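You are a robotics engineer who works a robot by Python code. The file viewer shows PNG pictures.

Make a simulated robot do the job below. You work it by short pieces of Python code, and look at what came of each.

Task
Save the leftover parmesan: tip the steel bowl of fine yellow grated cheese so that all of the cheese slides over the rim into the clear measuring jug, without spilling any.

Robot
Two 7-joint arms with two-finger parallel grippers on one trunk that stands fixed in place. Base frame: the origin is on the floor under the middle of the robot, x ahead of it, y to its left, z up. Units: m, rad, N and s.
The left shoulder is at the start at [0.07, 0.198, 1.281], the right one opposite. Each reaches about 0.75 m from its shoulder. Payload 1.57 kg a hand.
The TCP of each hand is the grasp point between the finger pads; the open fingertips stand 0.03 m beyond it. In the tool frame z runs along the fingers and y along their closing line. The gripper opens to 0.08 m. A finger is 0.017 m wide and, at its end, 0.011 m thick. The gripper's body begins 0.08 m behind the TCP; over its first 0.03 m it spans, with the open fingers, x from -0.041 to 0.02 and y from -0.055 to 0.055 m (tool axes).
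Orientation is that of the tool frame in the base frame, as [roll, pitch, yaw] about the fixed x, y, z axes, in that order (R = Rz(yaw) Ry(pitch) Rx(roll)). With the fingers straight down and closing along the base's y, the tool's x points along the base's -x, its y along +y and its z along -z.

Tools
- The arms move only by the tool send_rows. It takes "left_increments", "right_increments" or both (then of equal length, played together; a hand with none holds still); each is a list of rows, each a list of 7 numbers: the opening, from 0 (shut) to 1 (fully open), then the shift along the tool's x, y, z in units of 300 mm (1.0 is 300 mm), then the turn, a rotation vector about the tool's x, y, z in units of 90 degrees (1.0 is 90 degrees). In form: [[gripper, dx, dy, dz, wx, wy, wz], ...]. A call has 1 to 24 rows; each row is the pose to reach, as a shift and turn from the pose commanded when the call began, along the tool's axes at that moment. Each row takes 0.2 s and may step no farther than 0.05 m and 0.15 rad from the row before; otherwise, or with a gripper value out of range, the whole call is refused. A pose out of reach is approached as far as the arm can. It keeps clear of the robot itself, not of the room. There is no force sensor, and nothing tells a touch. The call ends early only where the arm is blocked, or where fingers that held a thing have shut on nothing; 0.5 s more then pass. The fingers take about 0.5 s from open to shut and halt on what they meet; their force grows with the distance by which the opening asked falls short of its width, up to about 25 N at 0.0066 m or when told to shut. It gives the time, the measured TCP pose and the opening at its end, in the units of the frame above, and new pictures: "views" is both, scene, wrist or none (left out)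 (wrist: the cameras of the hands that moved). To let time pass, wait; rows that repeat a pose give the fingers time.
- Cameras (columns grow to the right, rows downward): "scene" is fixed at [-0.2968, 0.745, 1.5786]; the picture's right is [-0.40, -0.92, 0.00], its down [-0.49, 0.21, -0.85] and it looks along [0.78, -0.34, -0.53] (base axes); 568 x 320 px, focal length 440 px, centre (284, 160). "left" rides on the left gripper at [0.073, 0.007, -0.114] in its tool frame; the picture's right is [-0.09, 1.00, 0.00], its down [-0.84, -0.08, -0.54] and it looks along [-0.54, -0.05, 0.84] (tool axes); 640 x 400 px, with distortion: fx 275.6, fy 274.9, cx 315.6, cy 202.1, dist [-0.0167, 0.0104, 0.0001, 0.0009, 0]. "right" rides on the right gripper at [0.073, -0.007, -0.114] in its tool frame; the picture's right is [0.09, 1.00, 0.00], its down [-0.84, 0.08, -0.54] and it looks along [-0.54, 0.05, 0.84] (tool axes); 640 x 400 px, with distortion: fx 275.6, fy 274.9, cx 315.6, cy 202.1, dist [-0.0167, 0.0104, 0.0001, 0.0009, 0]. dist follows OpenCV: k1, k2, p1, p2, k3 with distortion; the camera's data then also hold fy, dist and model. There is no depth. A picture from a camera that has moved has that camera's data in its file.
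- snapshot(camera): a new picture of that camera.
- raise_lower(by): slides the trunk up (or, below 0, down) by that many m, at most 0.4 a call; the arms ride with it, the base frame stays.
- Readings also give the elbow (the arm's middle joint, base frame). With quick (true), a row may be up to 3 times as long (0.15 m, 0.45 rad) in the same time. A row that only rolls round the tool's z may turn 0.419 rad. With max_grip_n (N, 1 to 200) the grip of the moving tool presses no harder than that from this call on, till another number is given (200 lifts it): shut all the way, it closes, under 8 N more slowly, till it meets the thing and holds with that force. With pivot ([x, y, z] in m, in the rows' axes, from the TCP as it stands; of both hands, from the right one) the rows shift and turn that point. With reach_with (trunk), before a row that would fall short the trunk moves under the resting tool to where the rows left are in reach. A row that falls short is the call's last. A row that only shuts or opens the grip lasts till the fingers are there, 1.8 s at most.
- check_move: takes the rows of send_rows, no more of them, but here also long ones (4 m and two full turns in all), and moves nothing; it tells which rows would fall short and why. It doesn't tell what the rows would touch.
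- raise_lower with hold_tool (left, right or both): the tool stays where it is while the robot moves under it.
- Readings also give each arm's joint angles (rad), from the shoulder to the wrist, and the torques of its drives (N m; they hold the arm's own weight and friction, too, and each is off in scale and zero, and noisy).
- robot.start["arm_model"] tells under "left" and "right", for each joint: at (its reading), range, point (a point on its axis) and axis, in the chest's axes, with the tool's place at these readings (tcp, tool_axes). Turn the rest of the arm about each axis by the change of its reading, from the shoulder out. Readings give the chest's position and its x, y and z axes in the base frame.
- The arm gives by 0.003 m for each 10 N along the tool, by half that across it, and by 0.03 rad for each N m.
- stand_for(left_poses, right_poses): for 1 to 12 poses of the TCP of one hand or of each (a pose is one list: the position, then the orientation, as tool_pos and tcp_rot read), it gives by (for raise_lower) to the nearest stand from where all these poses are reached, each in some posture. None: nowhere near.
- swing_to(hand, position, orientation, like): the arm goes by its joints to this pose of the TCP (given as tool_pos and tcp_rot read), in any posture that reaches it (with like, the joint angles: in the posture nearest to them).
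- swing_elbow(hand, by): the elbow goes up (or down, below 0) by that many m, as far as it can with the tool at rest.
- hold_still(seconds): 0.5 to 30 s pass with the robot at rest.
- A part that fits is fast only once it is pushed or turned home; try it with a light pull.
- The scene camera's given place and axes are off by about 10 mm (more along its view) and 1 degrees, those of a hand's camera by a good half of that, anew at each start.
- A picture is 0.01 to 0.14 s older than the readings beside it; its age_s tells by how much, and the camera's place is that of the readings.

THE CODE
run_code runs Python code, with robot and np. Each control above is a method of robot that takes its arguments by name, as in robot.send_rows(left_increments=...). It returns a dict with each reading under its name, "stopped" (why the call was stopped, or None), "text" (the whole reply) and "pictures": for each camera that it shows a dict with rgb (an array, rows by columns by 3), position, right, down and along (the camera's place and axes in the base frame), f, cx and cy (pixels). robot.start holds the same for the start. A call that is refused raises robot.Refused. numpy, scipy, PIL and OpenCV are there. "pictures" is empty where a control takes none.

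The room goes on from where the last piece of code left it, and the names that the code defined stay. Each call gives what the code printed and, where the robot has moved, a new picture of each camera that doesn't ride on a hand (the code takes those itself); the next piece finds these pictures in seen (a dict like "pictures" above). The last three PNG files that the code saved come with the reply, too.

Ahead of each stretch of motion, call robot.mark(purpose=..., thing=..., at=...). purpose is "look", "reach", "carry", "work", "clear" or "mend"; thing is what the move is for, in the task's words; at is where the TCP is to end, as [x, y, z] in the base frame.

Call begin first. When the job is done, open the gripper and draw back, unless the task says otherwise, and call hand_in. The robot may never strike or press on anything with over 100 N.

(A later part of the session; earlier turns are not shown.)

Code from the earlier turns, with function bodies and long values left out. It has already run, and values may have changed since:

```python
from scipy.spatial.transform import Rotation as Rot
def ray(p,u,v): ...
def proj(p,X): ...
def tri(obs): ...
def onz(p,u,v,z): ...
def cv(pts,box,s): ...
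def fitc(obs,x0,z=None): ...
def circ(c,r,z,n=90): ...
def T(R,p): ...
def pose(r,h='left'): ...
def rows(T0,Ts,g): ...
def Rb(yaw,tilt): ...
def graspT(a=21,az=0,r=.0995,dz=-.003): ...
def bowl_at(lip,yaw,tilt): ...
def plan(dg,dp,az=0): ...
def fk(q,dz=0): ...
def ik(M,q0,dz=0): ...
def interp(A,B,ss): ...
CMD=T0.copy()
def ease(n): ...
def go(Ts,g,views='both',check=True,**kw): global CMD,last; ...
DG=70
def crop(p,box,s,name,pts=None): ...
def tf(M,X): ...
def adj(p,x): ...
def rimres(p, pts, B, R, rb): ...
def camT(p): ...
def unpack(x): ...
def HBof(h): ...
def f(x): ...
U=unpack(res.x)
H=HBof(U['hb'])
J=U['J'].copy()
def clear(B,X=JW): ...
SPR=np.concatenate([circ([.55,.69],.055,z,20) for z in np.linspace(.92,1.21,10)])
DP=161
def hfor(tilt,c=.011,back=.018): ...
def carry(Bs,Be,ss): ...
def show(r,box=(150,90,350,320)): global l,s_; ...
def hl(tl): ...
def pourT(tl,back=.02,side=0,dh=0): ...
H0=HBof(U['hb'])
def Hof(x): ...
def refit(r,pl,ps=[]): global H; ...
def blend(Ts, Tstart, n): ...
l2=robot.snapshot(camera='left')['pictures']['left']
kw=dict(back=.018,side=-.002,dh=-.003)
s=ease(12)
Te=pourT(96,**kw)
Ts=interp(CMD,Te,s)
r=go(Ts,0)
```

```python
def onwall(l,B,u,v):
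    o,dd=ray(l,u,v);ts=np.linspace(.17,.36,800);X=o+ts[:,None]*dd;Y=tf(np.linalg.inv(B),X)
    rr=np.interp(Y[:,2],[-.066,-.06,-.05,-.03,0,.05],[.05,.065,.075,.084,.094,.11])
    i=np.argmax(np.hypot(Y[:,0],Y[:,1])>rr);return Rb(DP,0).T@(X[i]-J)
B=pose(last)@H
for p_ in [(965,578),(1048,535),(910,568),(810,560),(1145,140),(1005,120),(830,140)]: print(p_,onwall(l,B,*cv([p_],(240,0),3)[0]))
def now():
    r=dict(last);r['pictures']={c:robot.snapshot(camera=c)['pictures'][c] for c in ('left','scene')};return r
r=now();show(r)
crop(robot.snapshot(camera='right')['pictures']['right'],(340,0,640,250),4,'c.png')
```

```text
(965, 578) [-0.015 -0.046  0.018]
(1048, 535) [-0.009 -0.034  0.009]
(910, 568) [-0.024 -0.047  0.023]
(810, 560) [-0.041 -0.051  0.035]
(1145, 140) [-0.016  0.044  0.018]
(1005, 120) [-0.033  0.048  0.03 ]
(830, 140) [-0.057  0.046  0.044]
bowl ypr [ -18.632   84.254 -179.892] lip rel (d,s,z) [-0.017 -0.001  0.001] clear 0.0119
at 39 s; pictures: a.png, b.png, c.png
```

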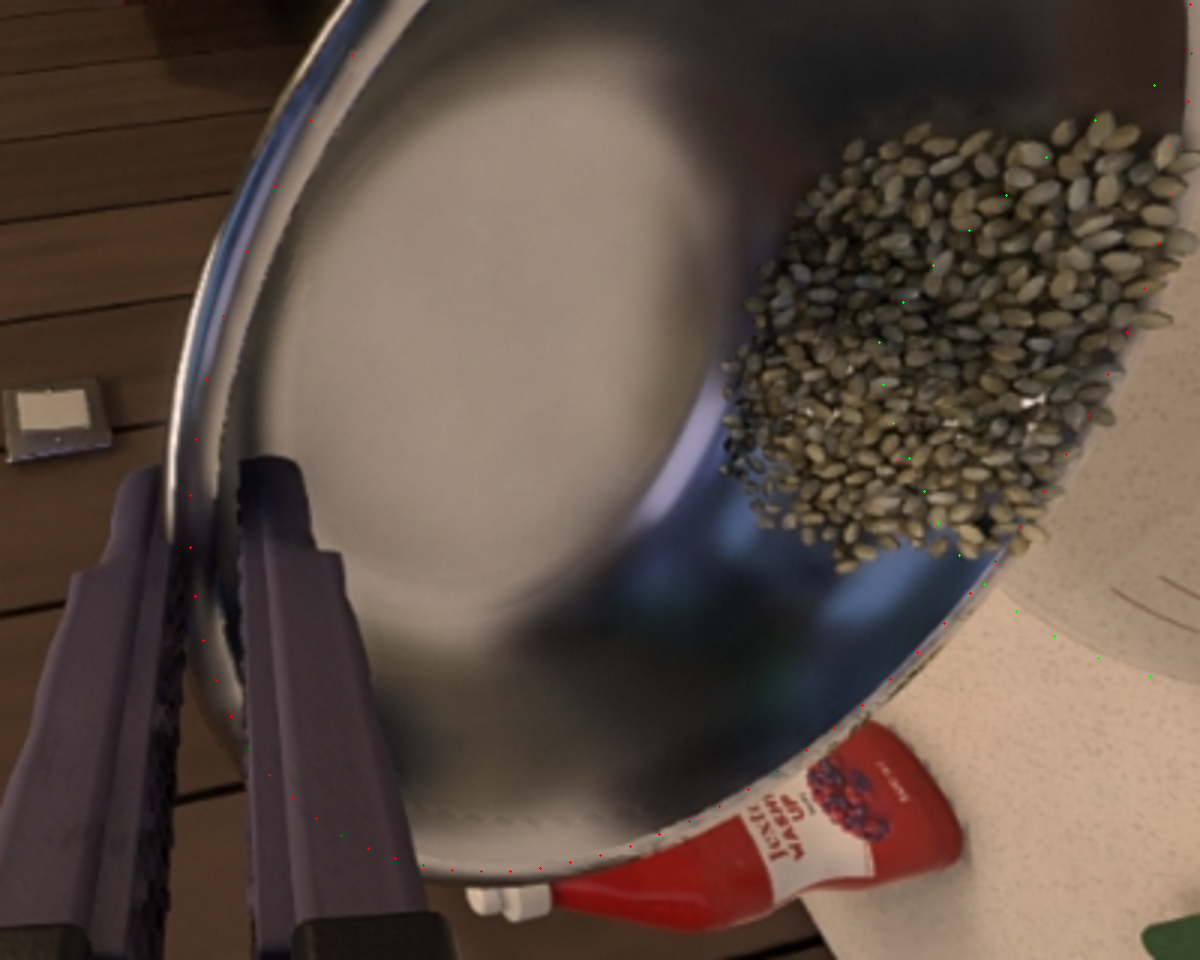

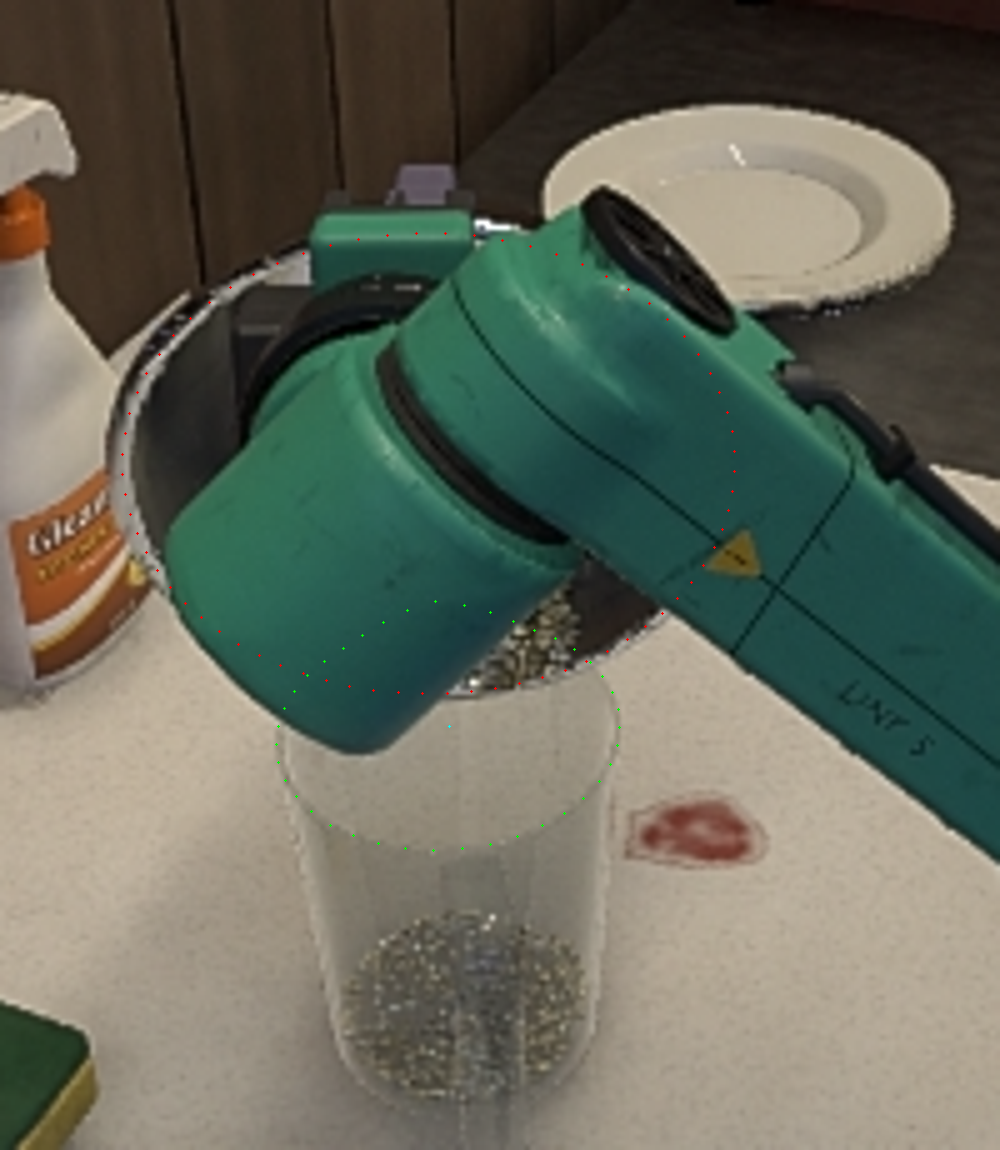

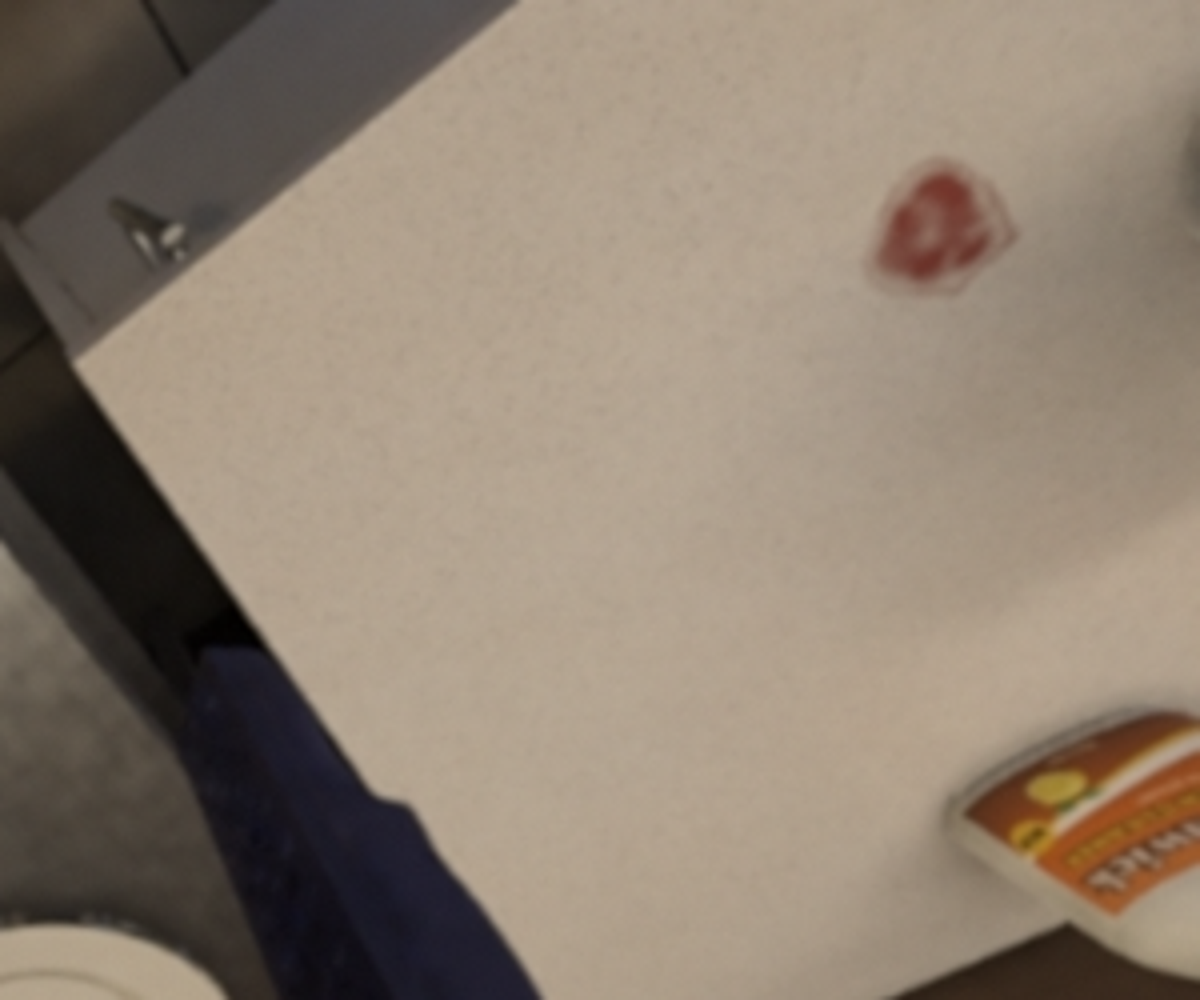

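```python
s=np.linspace(0,1,25)[1:]
Ts=[pourT(96+5*u,back=.018-.004*min(1,2*u),side=-.002,dh=-.003-.002*min(1,2*u)) for u in s]
r=go(Ts,0,check=False);show(r)
```

```text
stopped None t 44.3 pos [0.249 0.592 1.248] err [-2.726 -1.654  1.871] rot err [-0.326 -0.087 -0.241] w 0.0087
 q [-0.391, 0.813, 1.693, 1.513, 1.998, -1.763, 0.728] tq [-0.54, 12.99, 3.31, 4.75, 0.96, 0.9, 0.05] el [0.0085, 0.3974, 1.1425] chest [0.0025, 0.0034, 1.2809]
bowl ypr [-20.058  79.329 178.804] lip rel (d,s,z) [-0.011  0.001 -0.   ] clear 0.0111
at 44 s; pictures: scene, a.png, b.png
```

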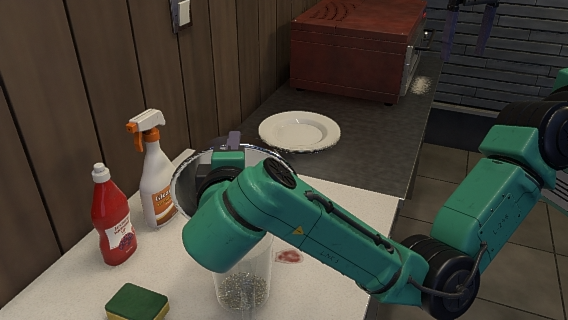

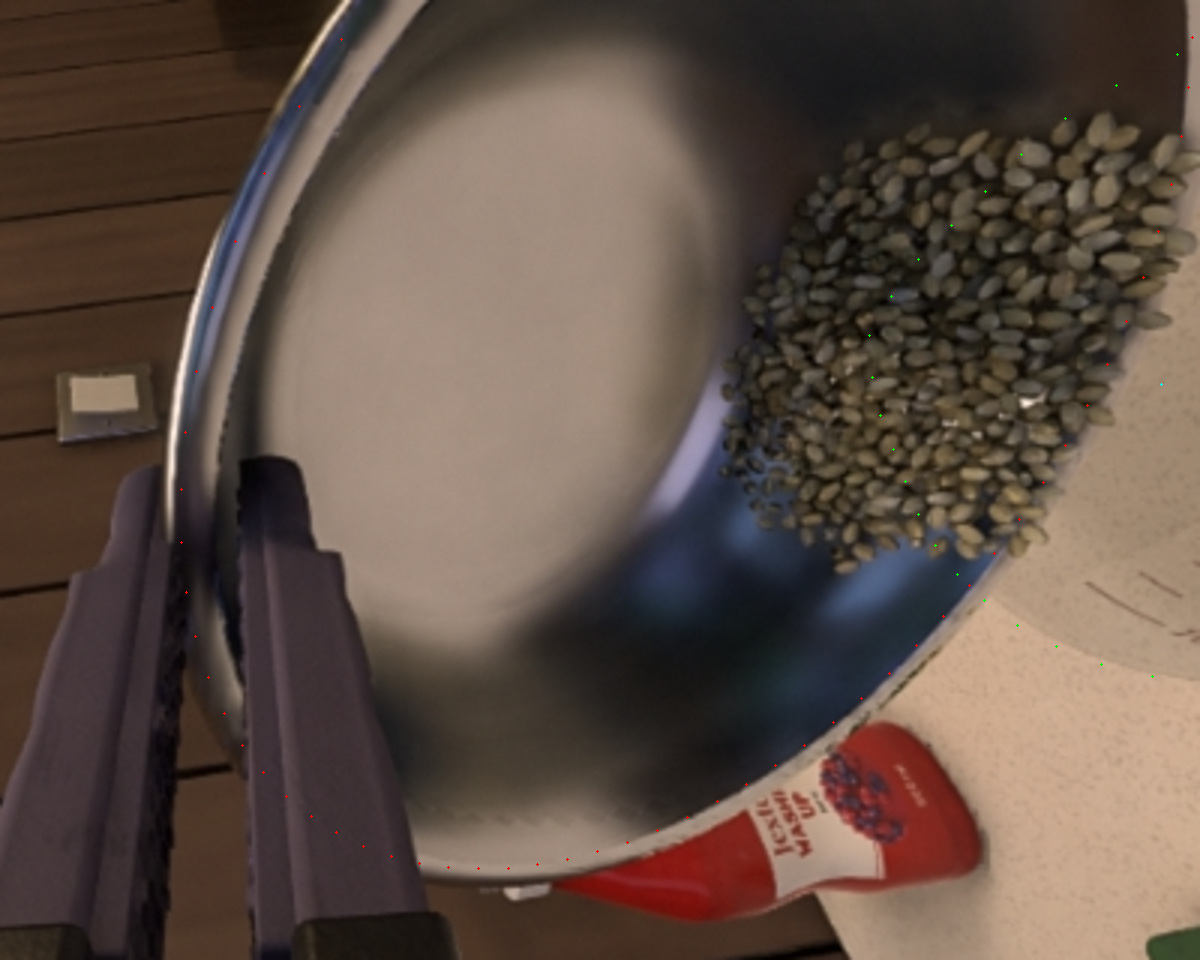

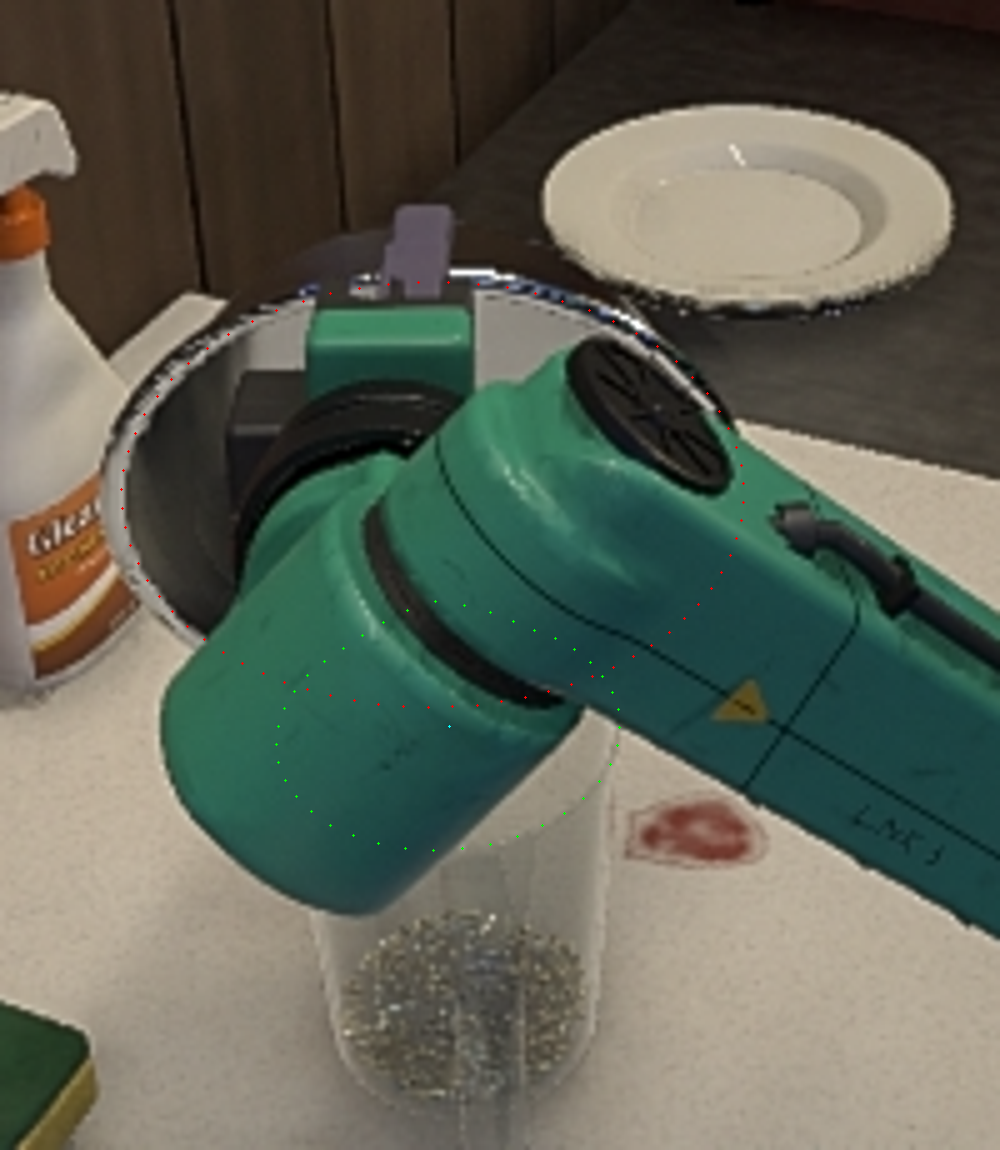

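```python
s=np.linspace(0,1,21)[1:]
Ts=[pourT(101+5*u,back=.014+.003*min(1,2*u),side=-.002-.001*min(1,2*u),dh=-.005-.001*min(1,2*u)) for u in s]
r=go(Ts,0,check=False);show(r)
```

```text
stopped None t 48.5 pos [0.237 0.597 1.242] err [-1.996 -1.326  0.375] rot err [-0.226 -0.131 -0.063] w 0.0087
 q [-0.354, 0.789, 1.719, 1.459, 2.03, -1.785, 0.684] tq [-0.89, 13.28, 3.03, 4.45, 1.07, 0.73, 0.0] el [0.0121, 0.3954, 1.1378] chest [0.0025, 0.0033, 1.2809]
bowl ypr [-19.057  74.226 179.801] lip rel (d,s,z) [-0.015 -0.001 -0.002] clear 0.0083
at 49 s; pictures: scene, a.png, b.png
```

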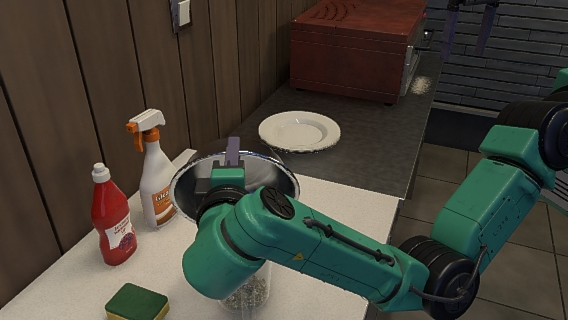

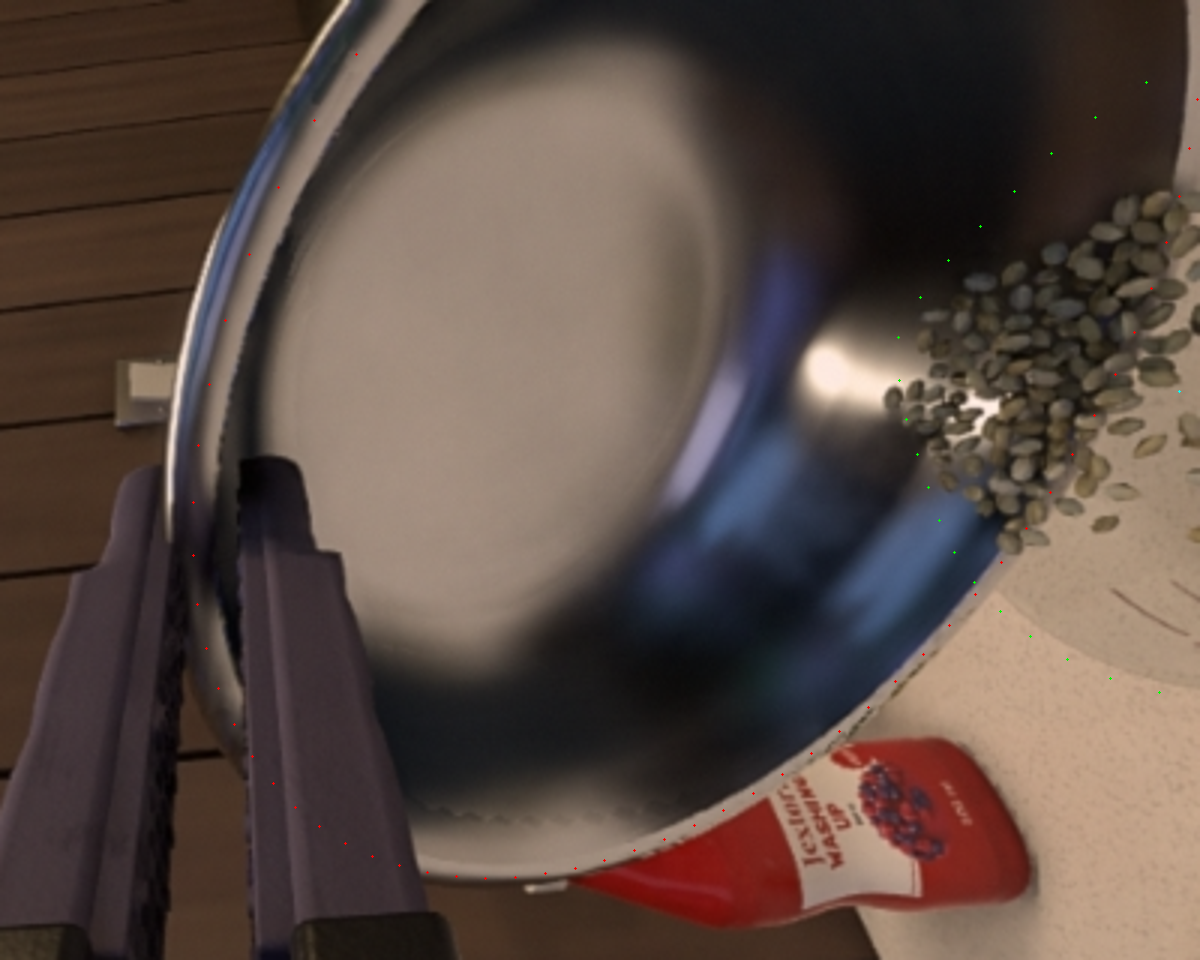

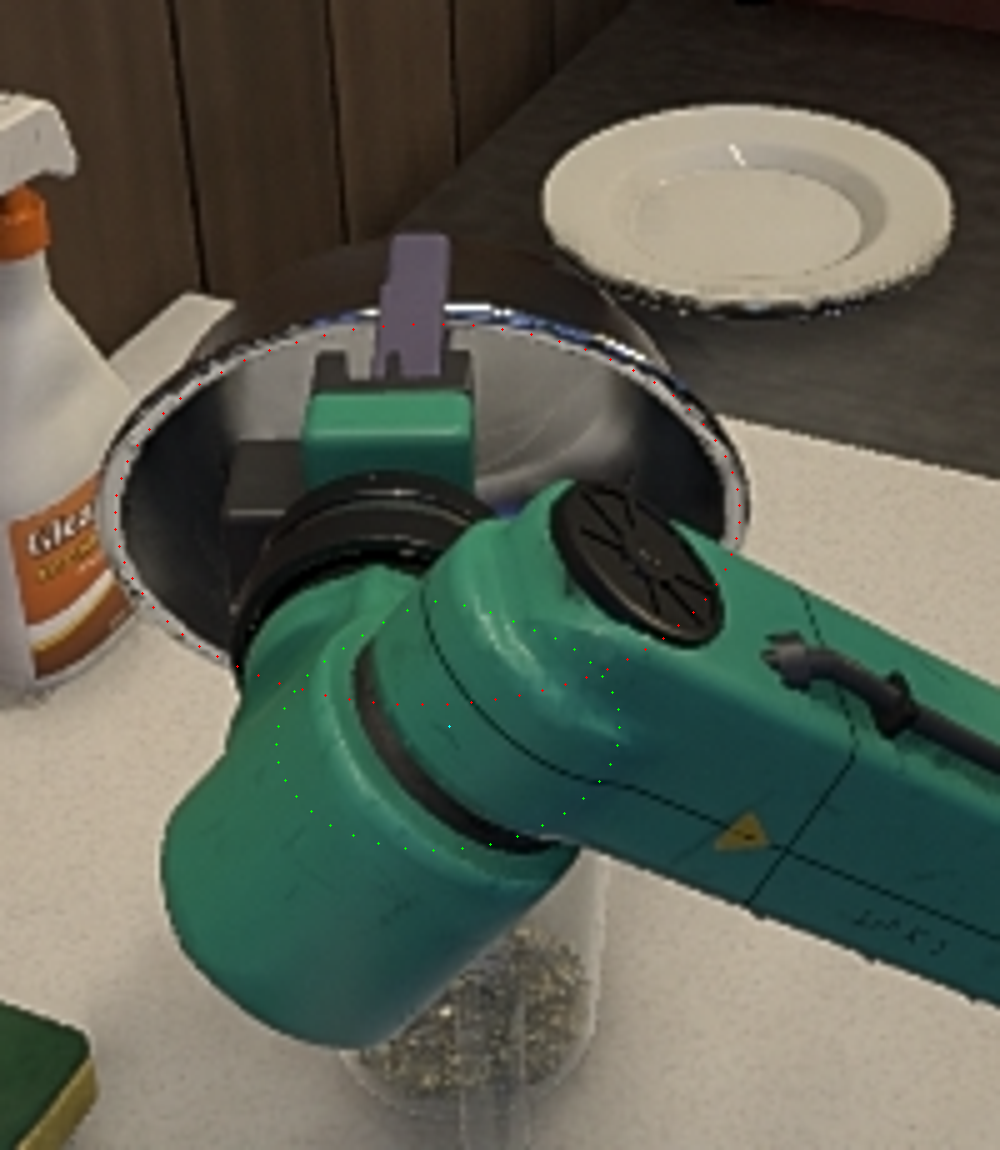

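```python
r=now();show(r)
```

```text
bowl ypr [-19.057  74.226 179.801] lip rel (d,s,z) [-0.015 -0.001 -0.002] clear 0.0083
at 50 s; pictures: a.png, b.png
```

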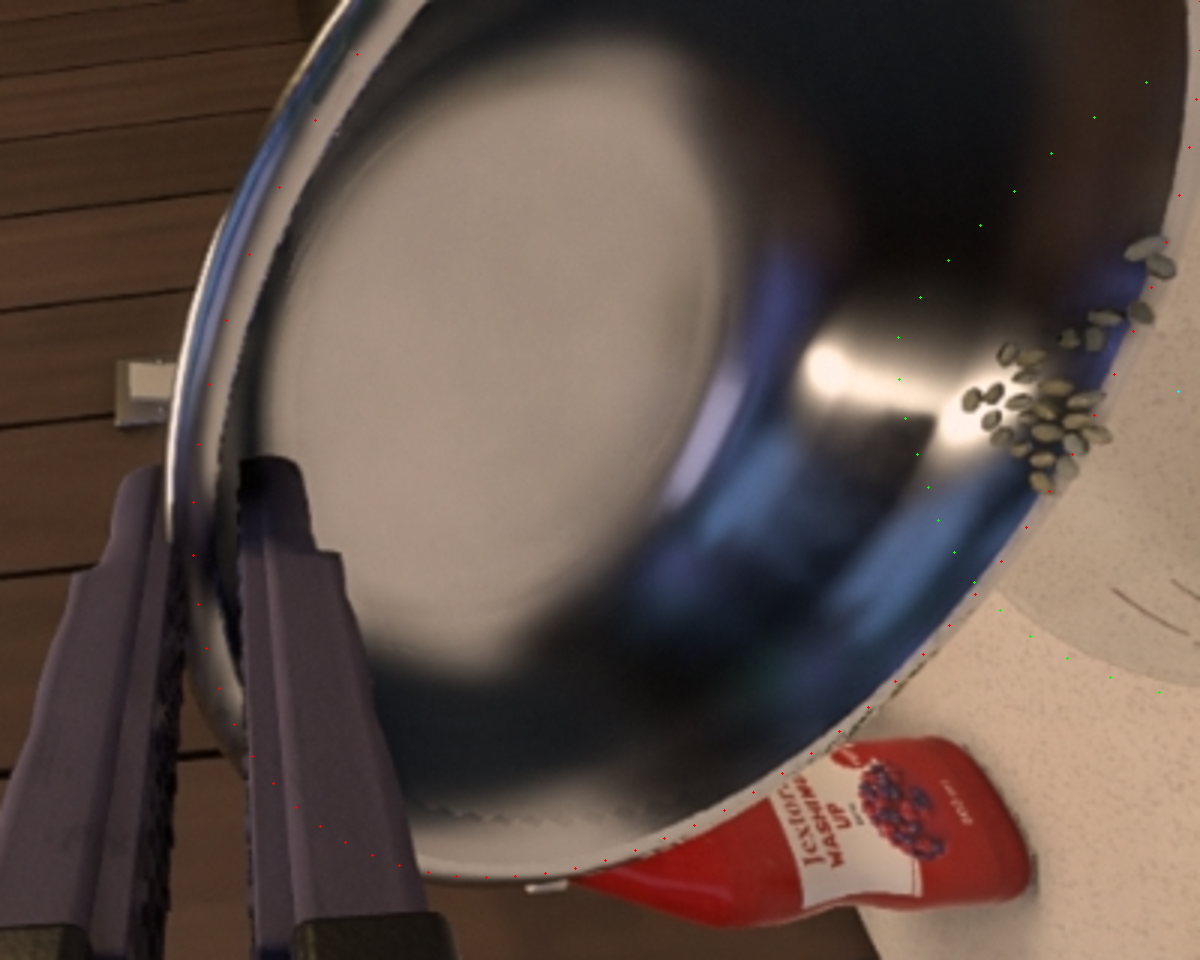

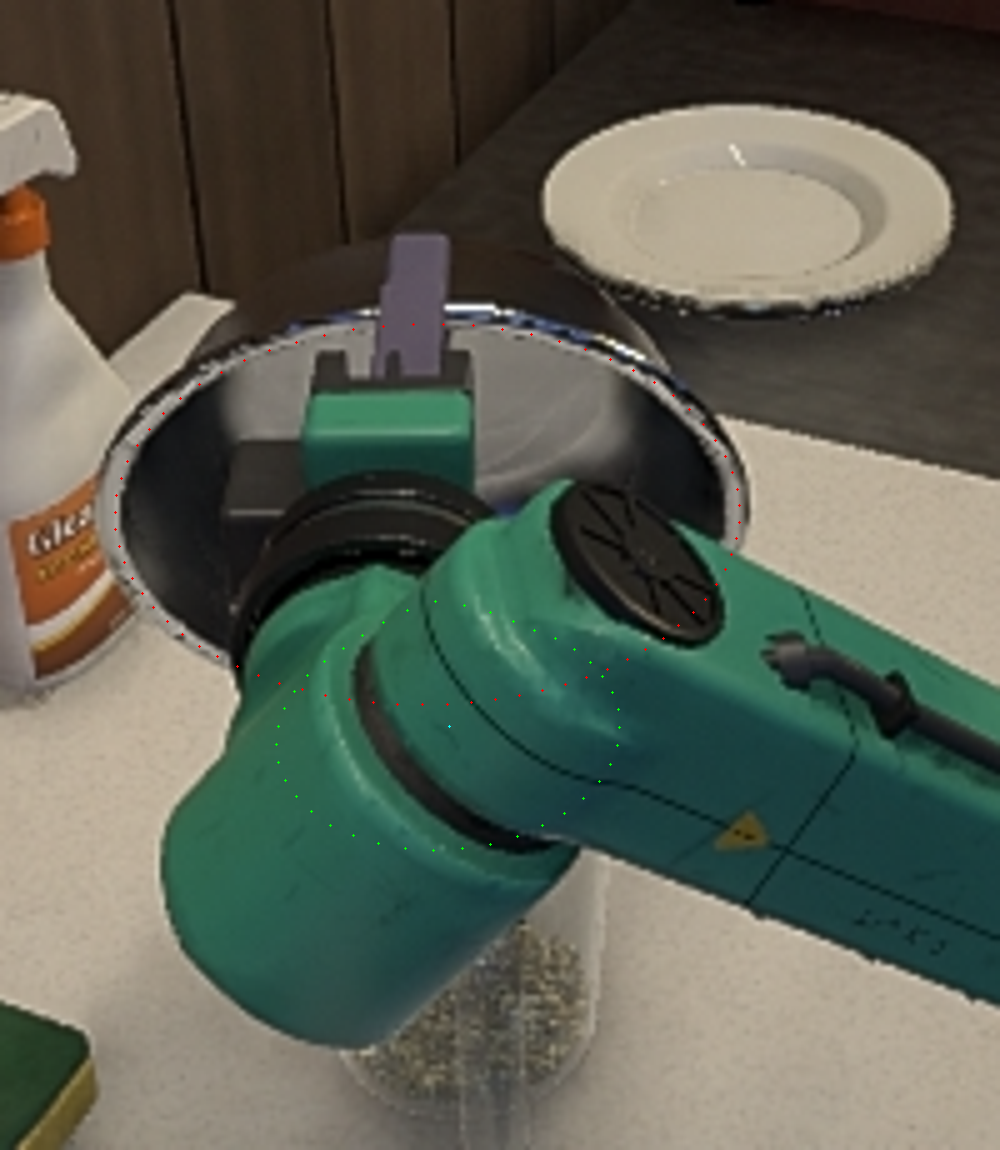

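```python
s=ease(12)
Ts=[pourT(106+14*u,back=.017,side=-.003,dh=-.006+.003*u) for u in s]
robot.mark(purpose='work',thing='tip the grated cheese into the measuring jug',at=Ts[-1][:3,3].tolist())
r=go(Ts,0);r=now();show(r)
```

```text
stopped None t 52.5 pos [0.195 0.611 1.228] err [-2.596 -1.616  1.022] rot err [-0.073 -0.141  0.013] w 0.0087
 q [-0.365, 0.75, 1.803, 1.246, 2.192, -1.836, 0.546] tq [-1.0, 13.04, 2.35, 4.8, 1.28, 0.6, -0.04] el [0.0057, 0.3902, 1.1288] chest [0.0024, 0.0033, 1.28]
bowl ypr [-18.887  60.071 179.968] lip rel (d,s,z) [-0.015 -0.001  0.002] clear 0.011
at 53 s; pictures: scene, a.png, b.png
```

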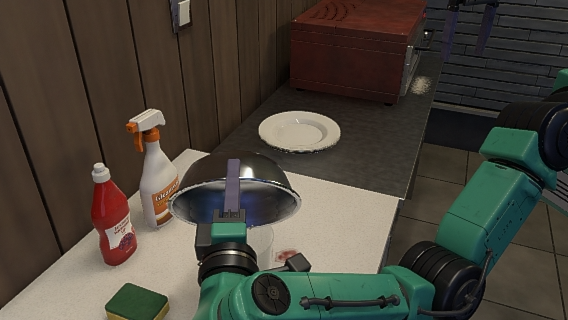

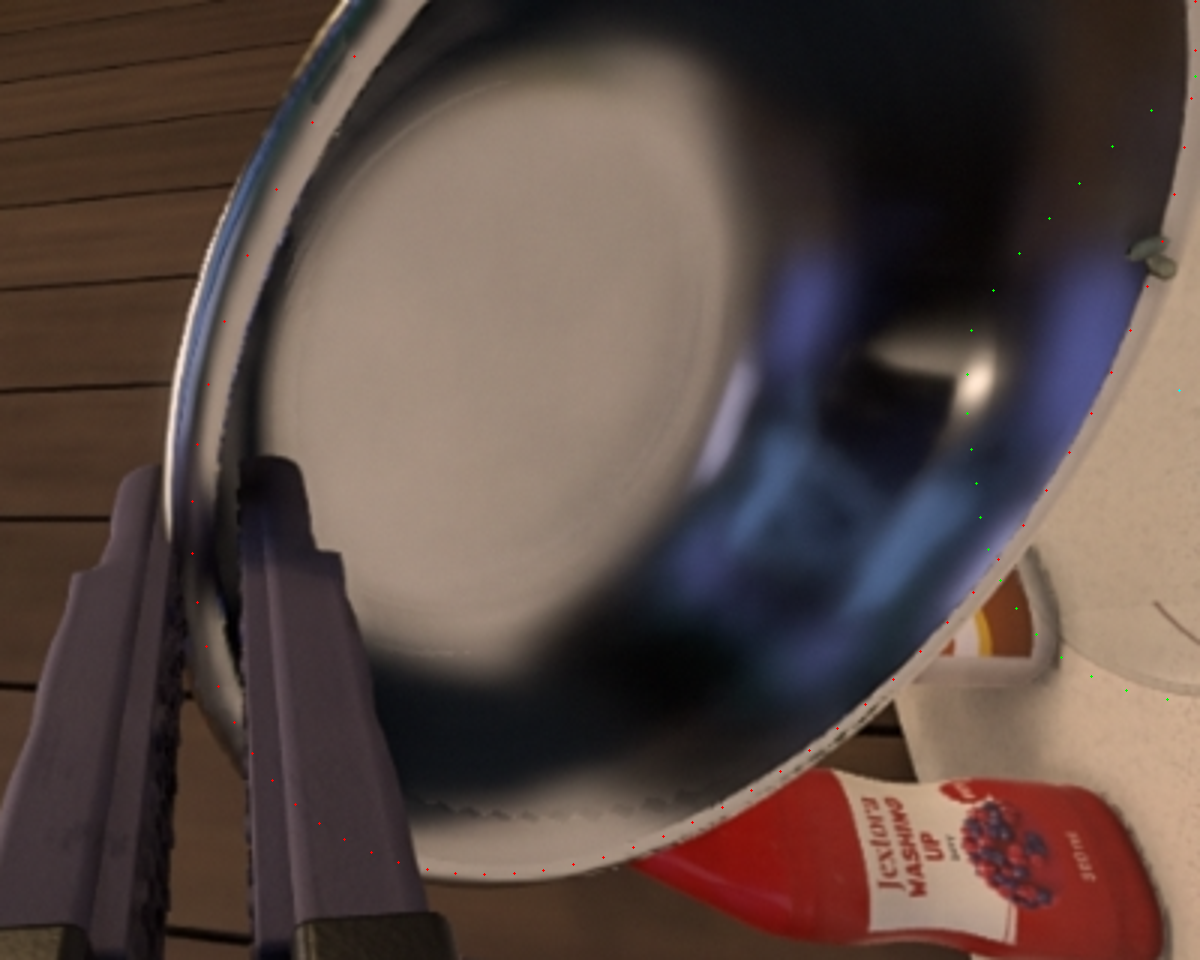

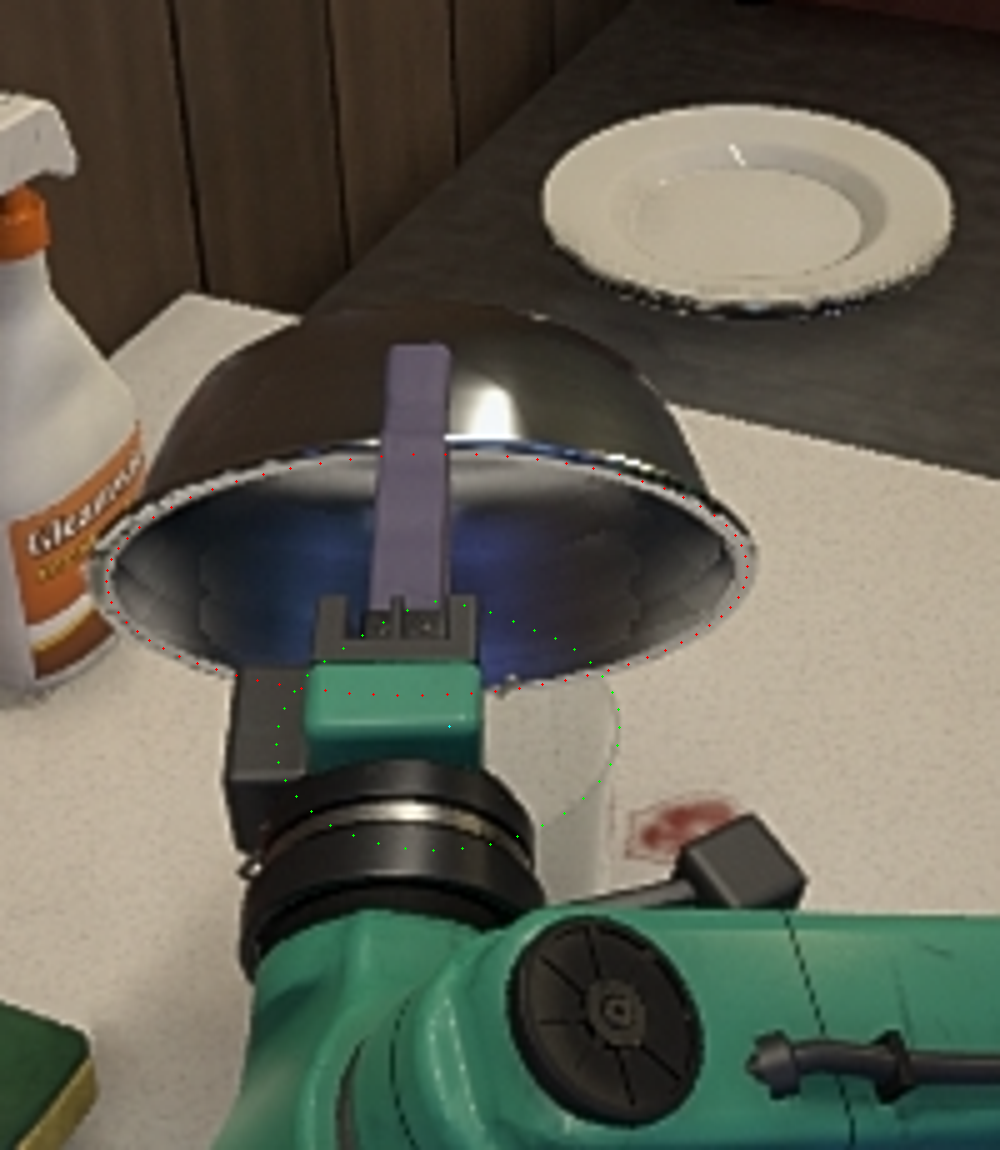

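```python
print(robot.check_move(left_increments=rows(CMD,[pourT(t,back=.017,side=-.003,dh=0) for t in range(122,145,2)],0))['text'])
s=ease(6)
Ts=[pourT(120+10*u,back=.017,side=-.003,dh=-.003+.003*u) for u in s]
robot.mark(purpose='work',thing='tip the grated cheese into the measuring jug',at=Ts[-1][:3,3].tolist())
r=go(Ts,0);r=now();show(r)
```

```text
left hand would fall short: row 11, 12 (row 11: joint 6 at its end (1 is at the shoulder); short by 0.004 m and 0.017 rad; the last pose is in reach with the trunk moved by -0.15 m; with reach_with the robot looks for a place from which the rows are in reach)
stopped None t 54.1 pos [0.168 0.621 1.211] err [-2.786 -1.109  0.321] rot err [-0.219 -0.206  0.05 ] w 0.0087
 q [-0.316, 0.759, 1.866, 1.051, 2.239, -1.927, 0.469] tq [-1.94, 12.78, 2.03, 5.17, 1.49, 0.52, 0.01] el [0.0107, 0.3914, 1.1303] chest [0.0023, 0.0034, 1.28]
bowl ypr [-18.821  50.216 179.955] lip rel (d,s,z) [-0.014 -0.001  0.005] clear 0.0118
at 54 s; pictures: scene, a.png, b.png
```

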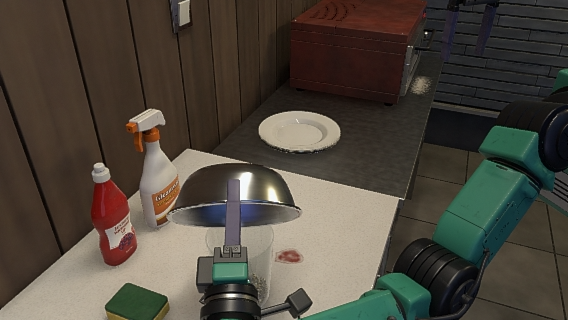

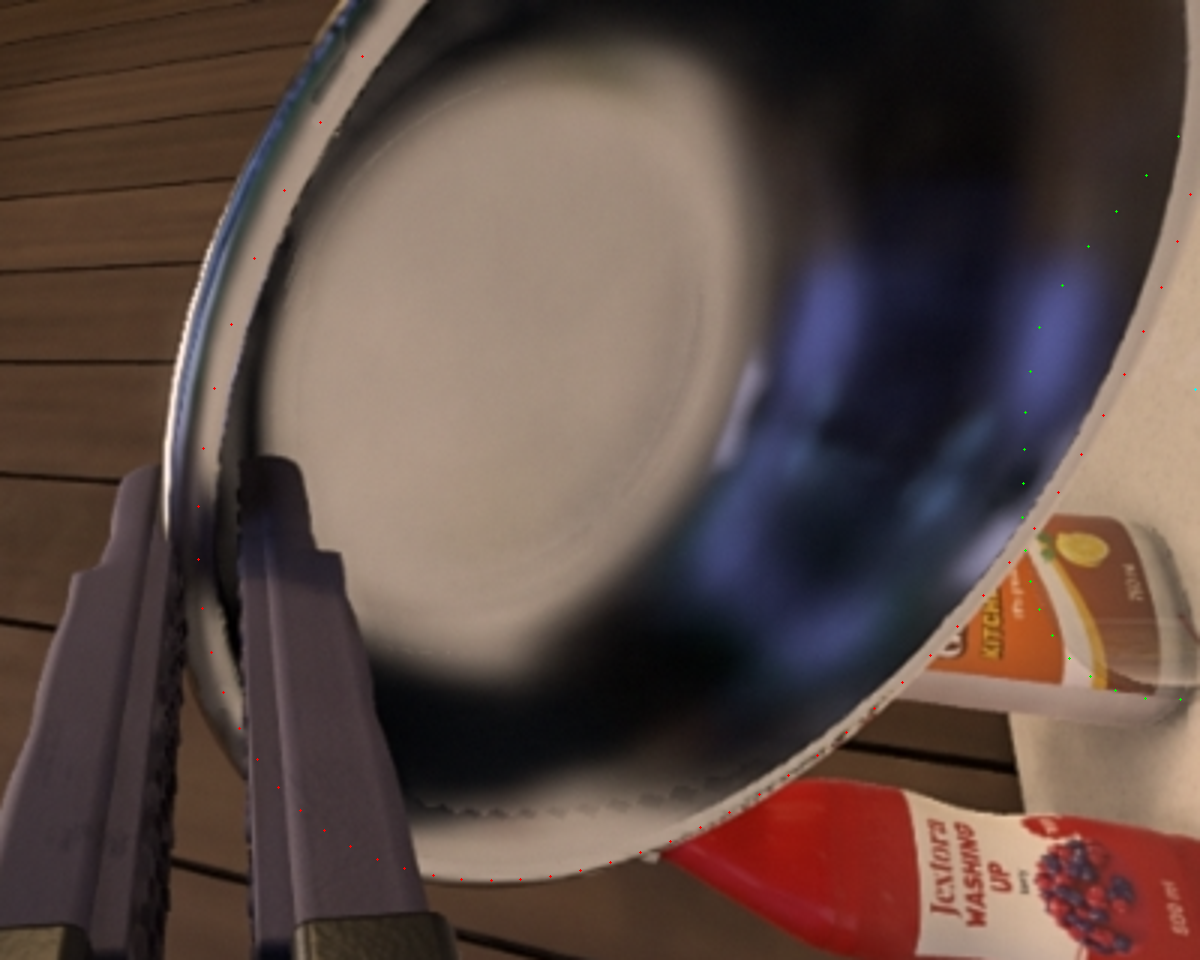

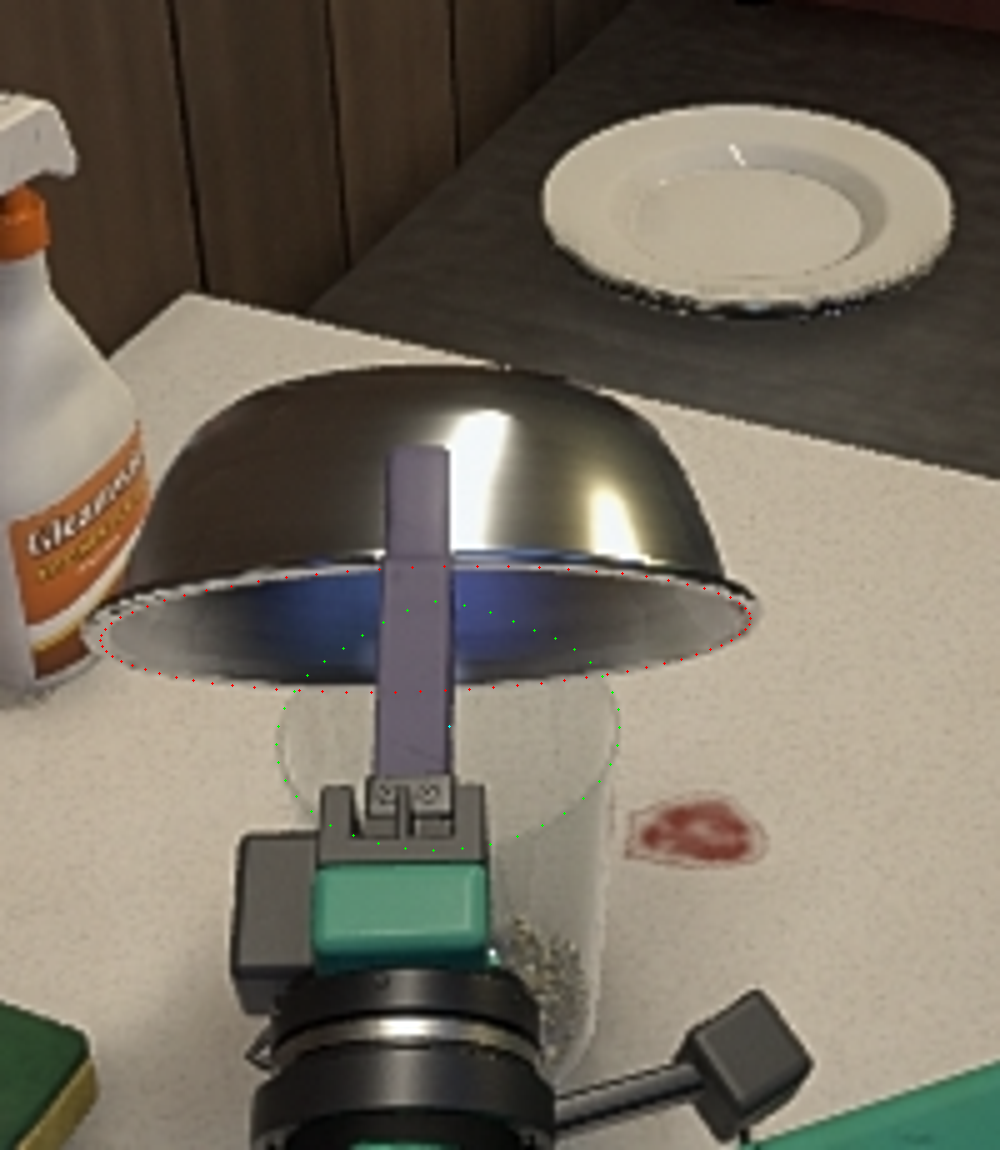

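```python
H1=H.copy();G0=np.linalg.inv(H0)
BH=np.array([U['B0'][0]-.002,U['B0'][1]-.001,U['B0'][2]])
s=ease(17)
Ta=[pourT(130-85*u,back=.017+.01*u,side=-.003,dh=.035*(1-(1-u)**2)) for u in s]
Bmid=Ta[-1]@H0;Bh=T(Rb(DG,0),BH+[0,0,.035])
def carry2(Bs,Be,ss):
    e0=Rot.from_matrix(Bs[:3,:3]).as_euler('ZYX',degrees=True);e1=Rot.from_matrix(Be[:3,:3]).as_euler('ZYX',degrees=True)
    return [T(Rot.from_euler('ZYX',e0+(e1-e0)*u,degrees=True).as_matrix(),Bs[:3,3]+(Be[:3,3]-Bs[:3,3])*np.array([u,1-(1-u)**1.3,u**1.7])) for u in ss]
Tb=[b@G0 for b in carry2(Bmid,Bh,ease(21))]
for Hx in (H0,H1):
    print([round(float(clear(M@Hx)),3) for M in Ta+Tb]);print(min(clear(M@Hx,SPR) for M in Ta+Tb))
al=[CMD]+Ta+Tb
print(max(np.linalg.norm(a[:3,3]-b[:3,3]) for a,b in zip(al,al[1:])),max(Rot.from_matrix(a[:3,:3].T@b[:3,:3]).magnitude() for a,b in zip(al,al[1:])))
print(robot.check_move(left_increments=rows(CMD,(Ta+Tb)[1::2]+[T(Rb(DG,0),BH)@G0],0))['text'])
```

```text
[0.033, 0.034, 0.034, 0.035, 0.034, 0.034, 0.032, 0.031, 0.031, 0.032, 0.034, 0.037, 0.04, 0.044, 0.046, 0.045, 0.045, 0.045, 0.046, 0.046, 0.047, 0.047, 0.049, 0.052, 0.056, 0.061, 0.067, 0.075, 0.084, 0.094, 0.104, 0.114, 0.124, 0.133, 0.139, 0.144, 0.147, 0.148]
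0.06665791723713375
[0.012, 0.014, 0.016, 0.02, 0.023, 0.027, 0.031, 0.034, 0.038, 0.043, 0.046, 0.049, 0.051, 0.053, 0.054, 0.052, 0.052, 0.052, 0.053, 0.054, 0.056, 0.058, 0.06, 0.063, 0.067, 0.072, 0.078, 0.084, 0.091, 0.098, 0.107, 0.116, 0.124, 0.132, 0.139, 0.144, 0.147, 0.148]
0.07047599653163275
0.02689551324595484 0.13326988367343118
every row is in reach
at 54 s; pictures: scene
```

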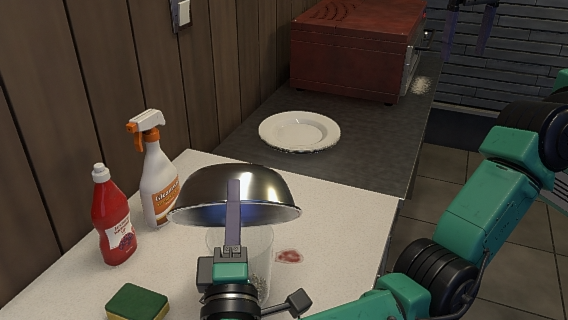

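```python
robot.mark(purpose='carry',thing='steel bowl',at=(T(Rb(DG,0),BH)@G0)[:3,3].tolist())
r=go(Ta,0)
crop(r['pictures']['scene'],(100,90,400,320),4,'c.png')
assert r['stopped'] is None and r['left_gripper_width']>.005
r=go(Tb,0);H=H0.copy();show(r)
```

```text
stopped None t 57.9 pos [0.43  0.531 1.268] err [-0.569 -1.366  0.086] rot err [ 0.2   -0.02  -0.081] w 0.0086
 q [-0.794, 1.648, 1.395, 1.367, 1.738, -1.738, 1.162] tq [7.07, 8.36, 6.46, 1.49, -0.48, 0.46, 0.0] el [0.1048, 0.4454, 1.3102] chest [0.0036, 0.0026, 1.2811]
stopped None t 62.9 pos [0.486 0.3   1.016] err [-1.953 -1.013  1.237] rot err [ 0.093  0.232 -0.167] w 0.0087
 q [-1.063, 2.4, 0.614, 1.963, 1.321, -1.267, 0.841] tq [11.52, 1.49, 5.44, -1.43, -1.07, -0.5, -0.07] el [0.2534, 0.3558, 1.3559] chest [0.0035, 0.0019, 1.281]
bowl ypr [70.261  0.089  0.118] lip rel (d,s,z) [-0.298  0.007 -0.04 ] clear 0.1464
at 63 s; pictures: scene, c.png, a.png, b.png
```

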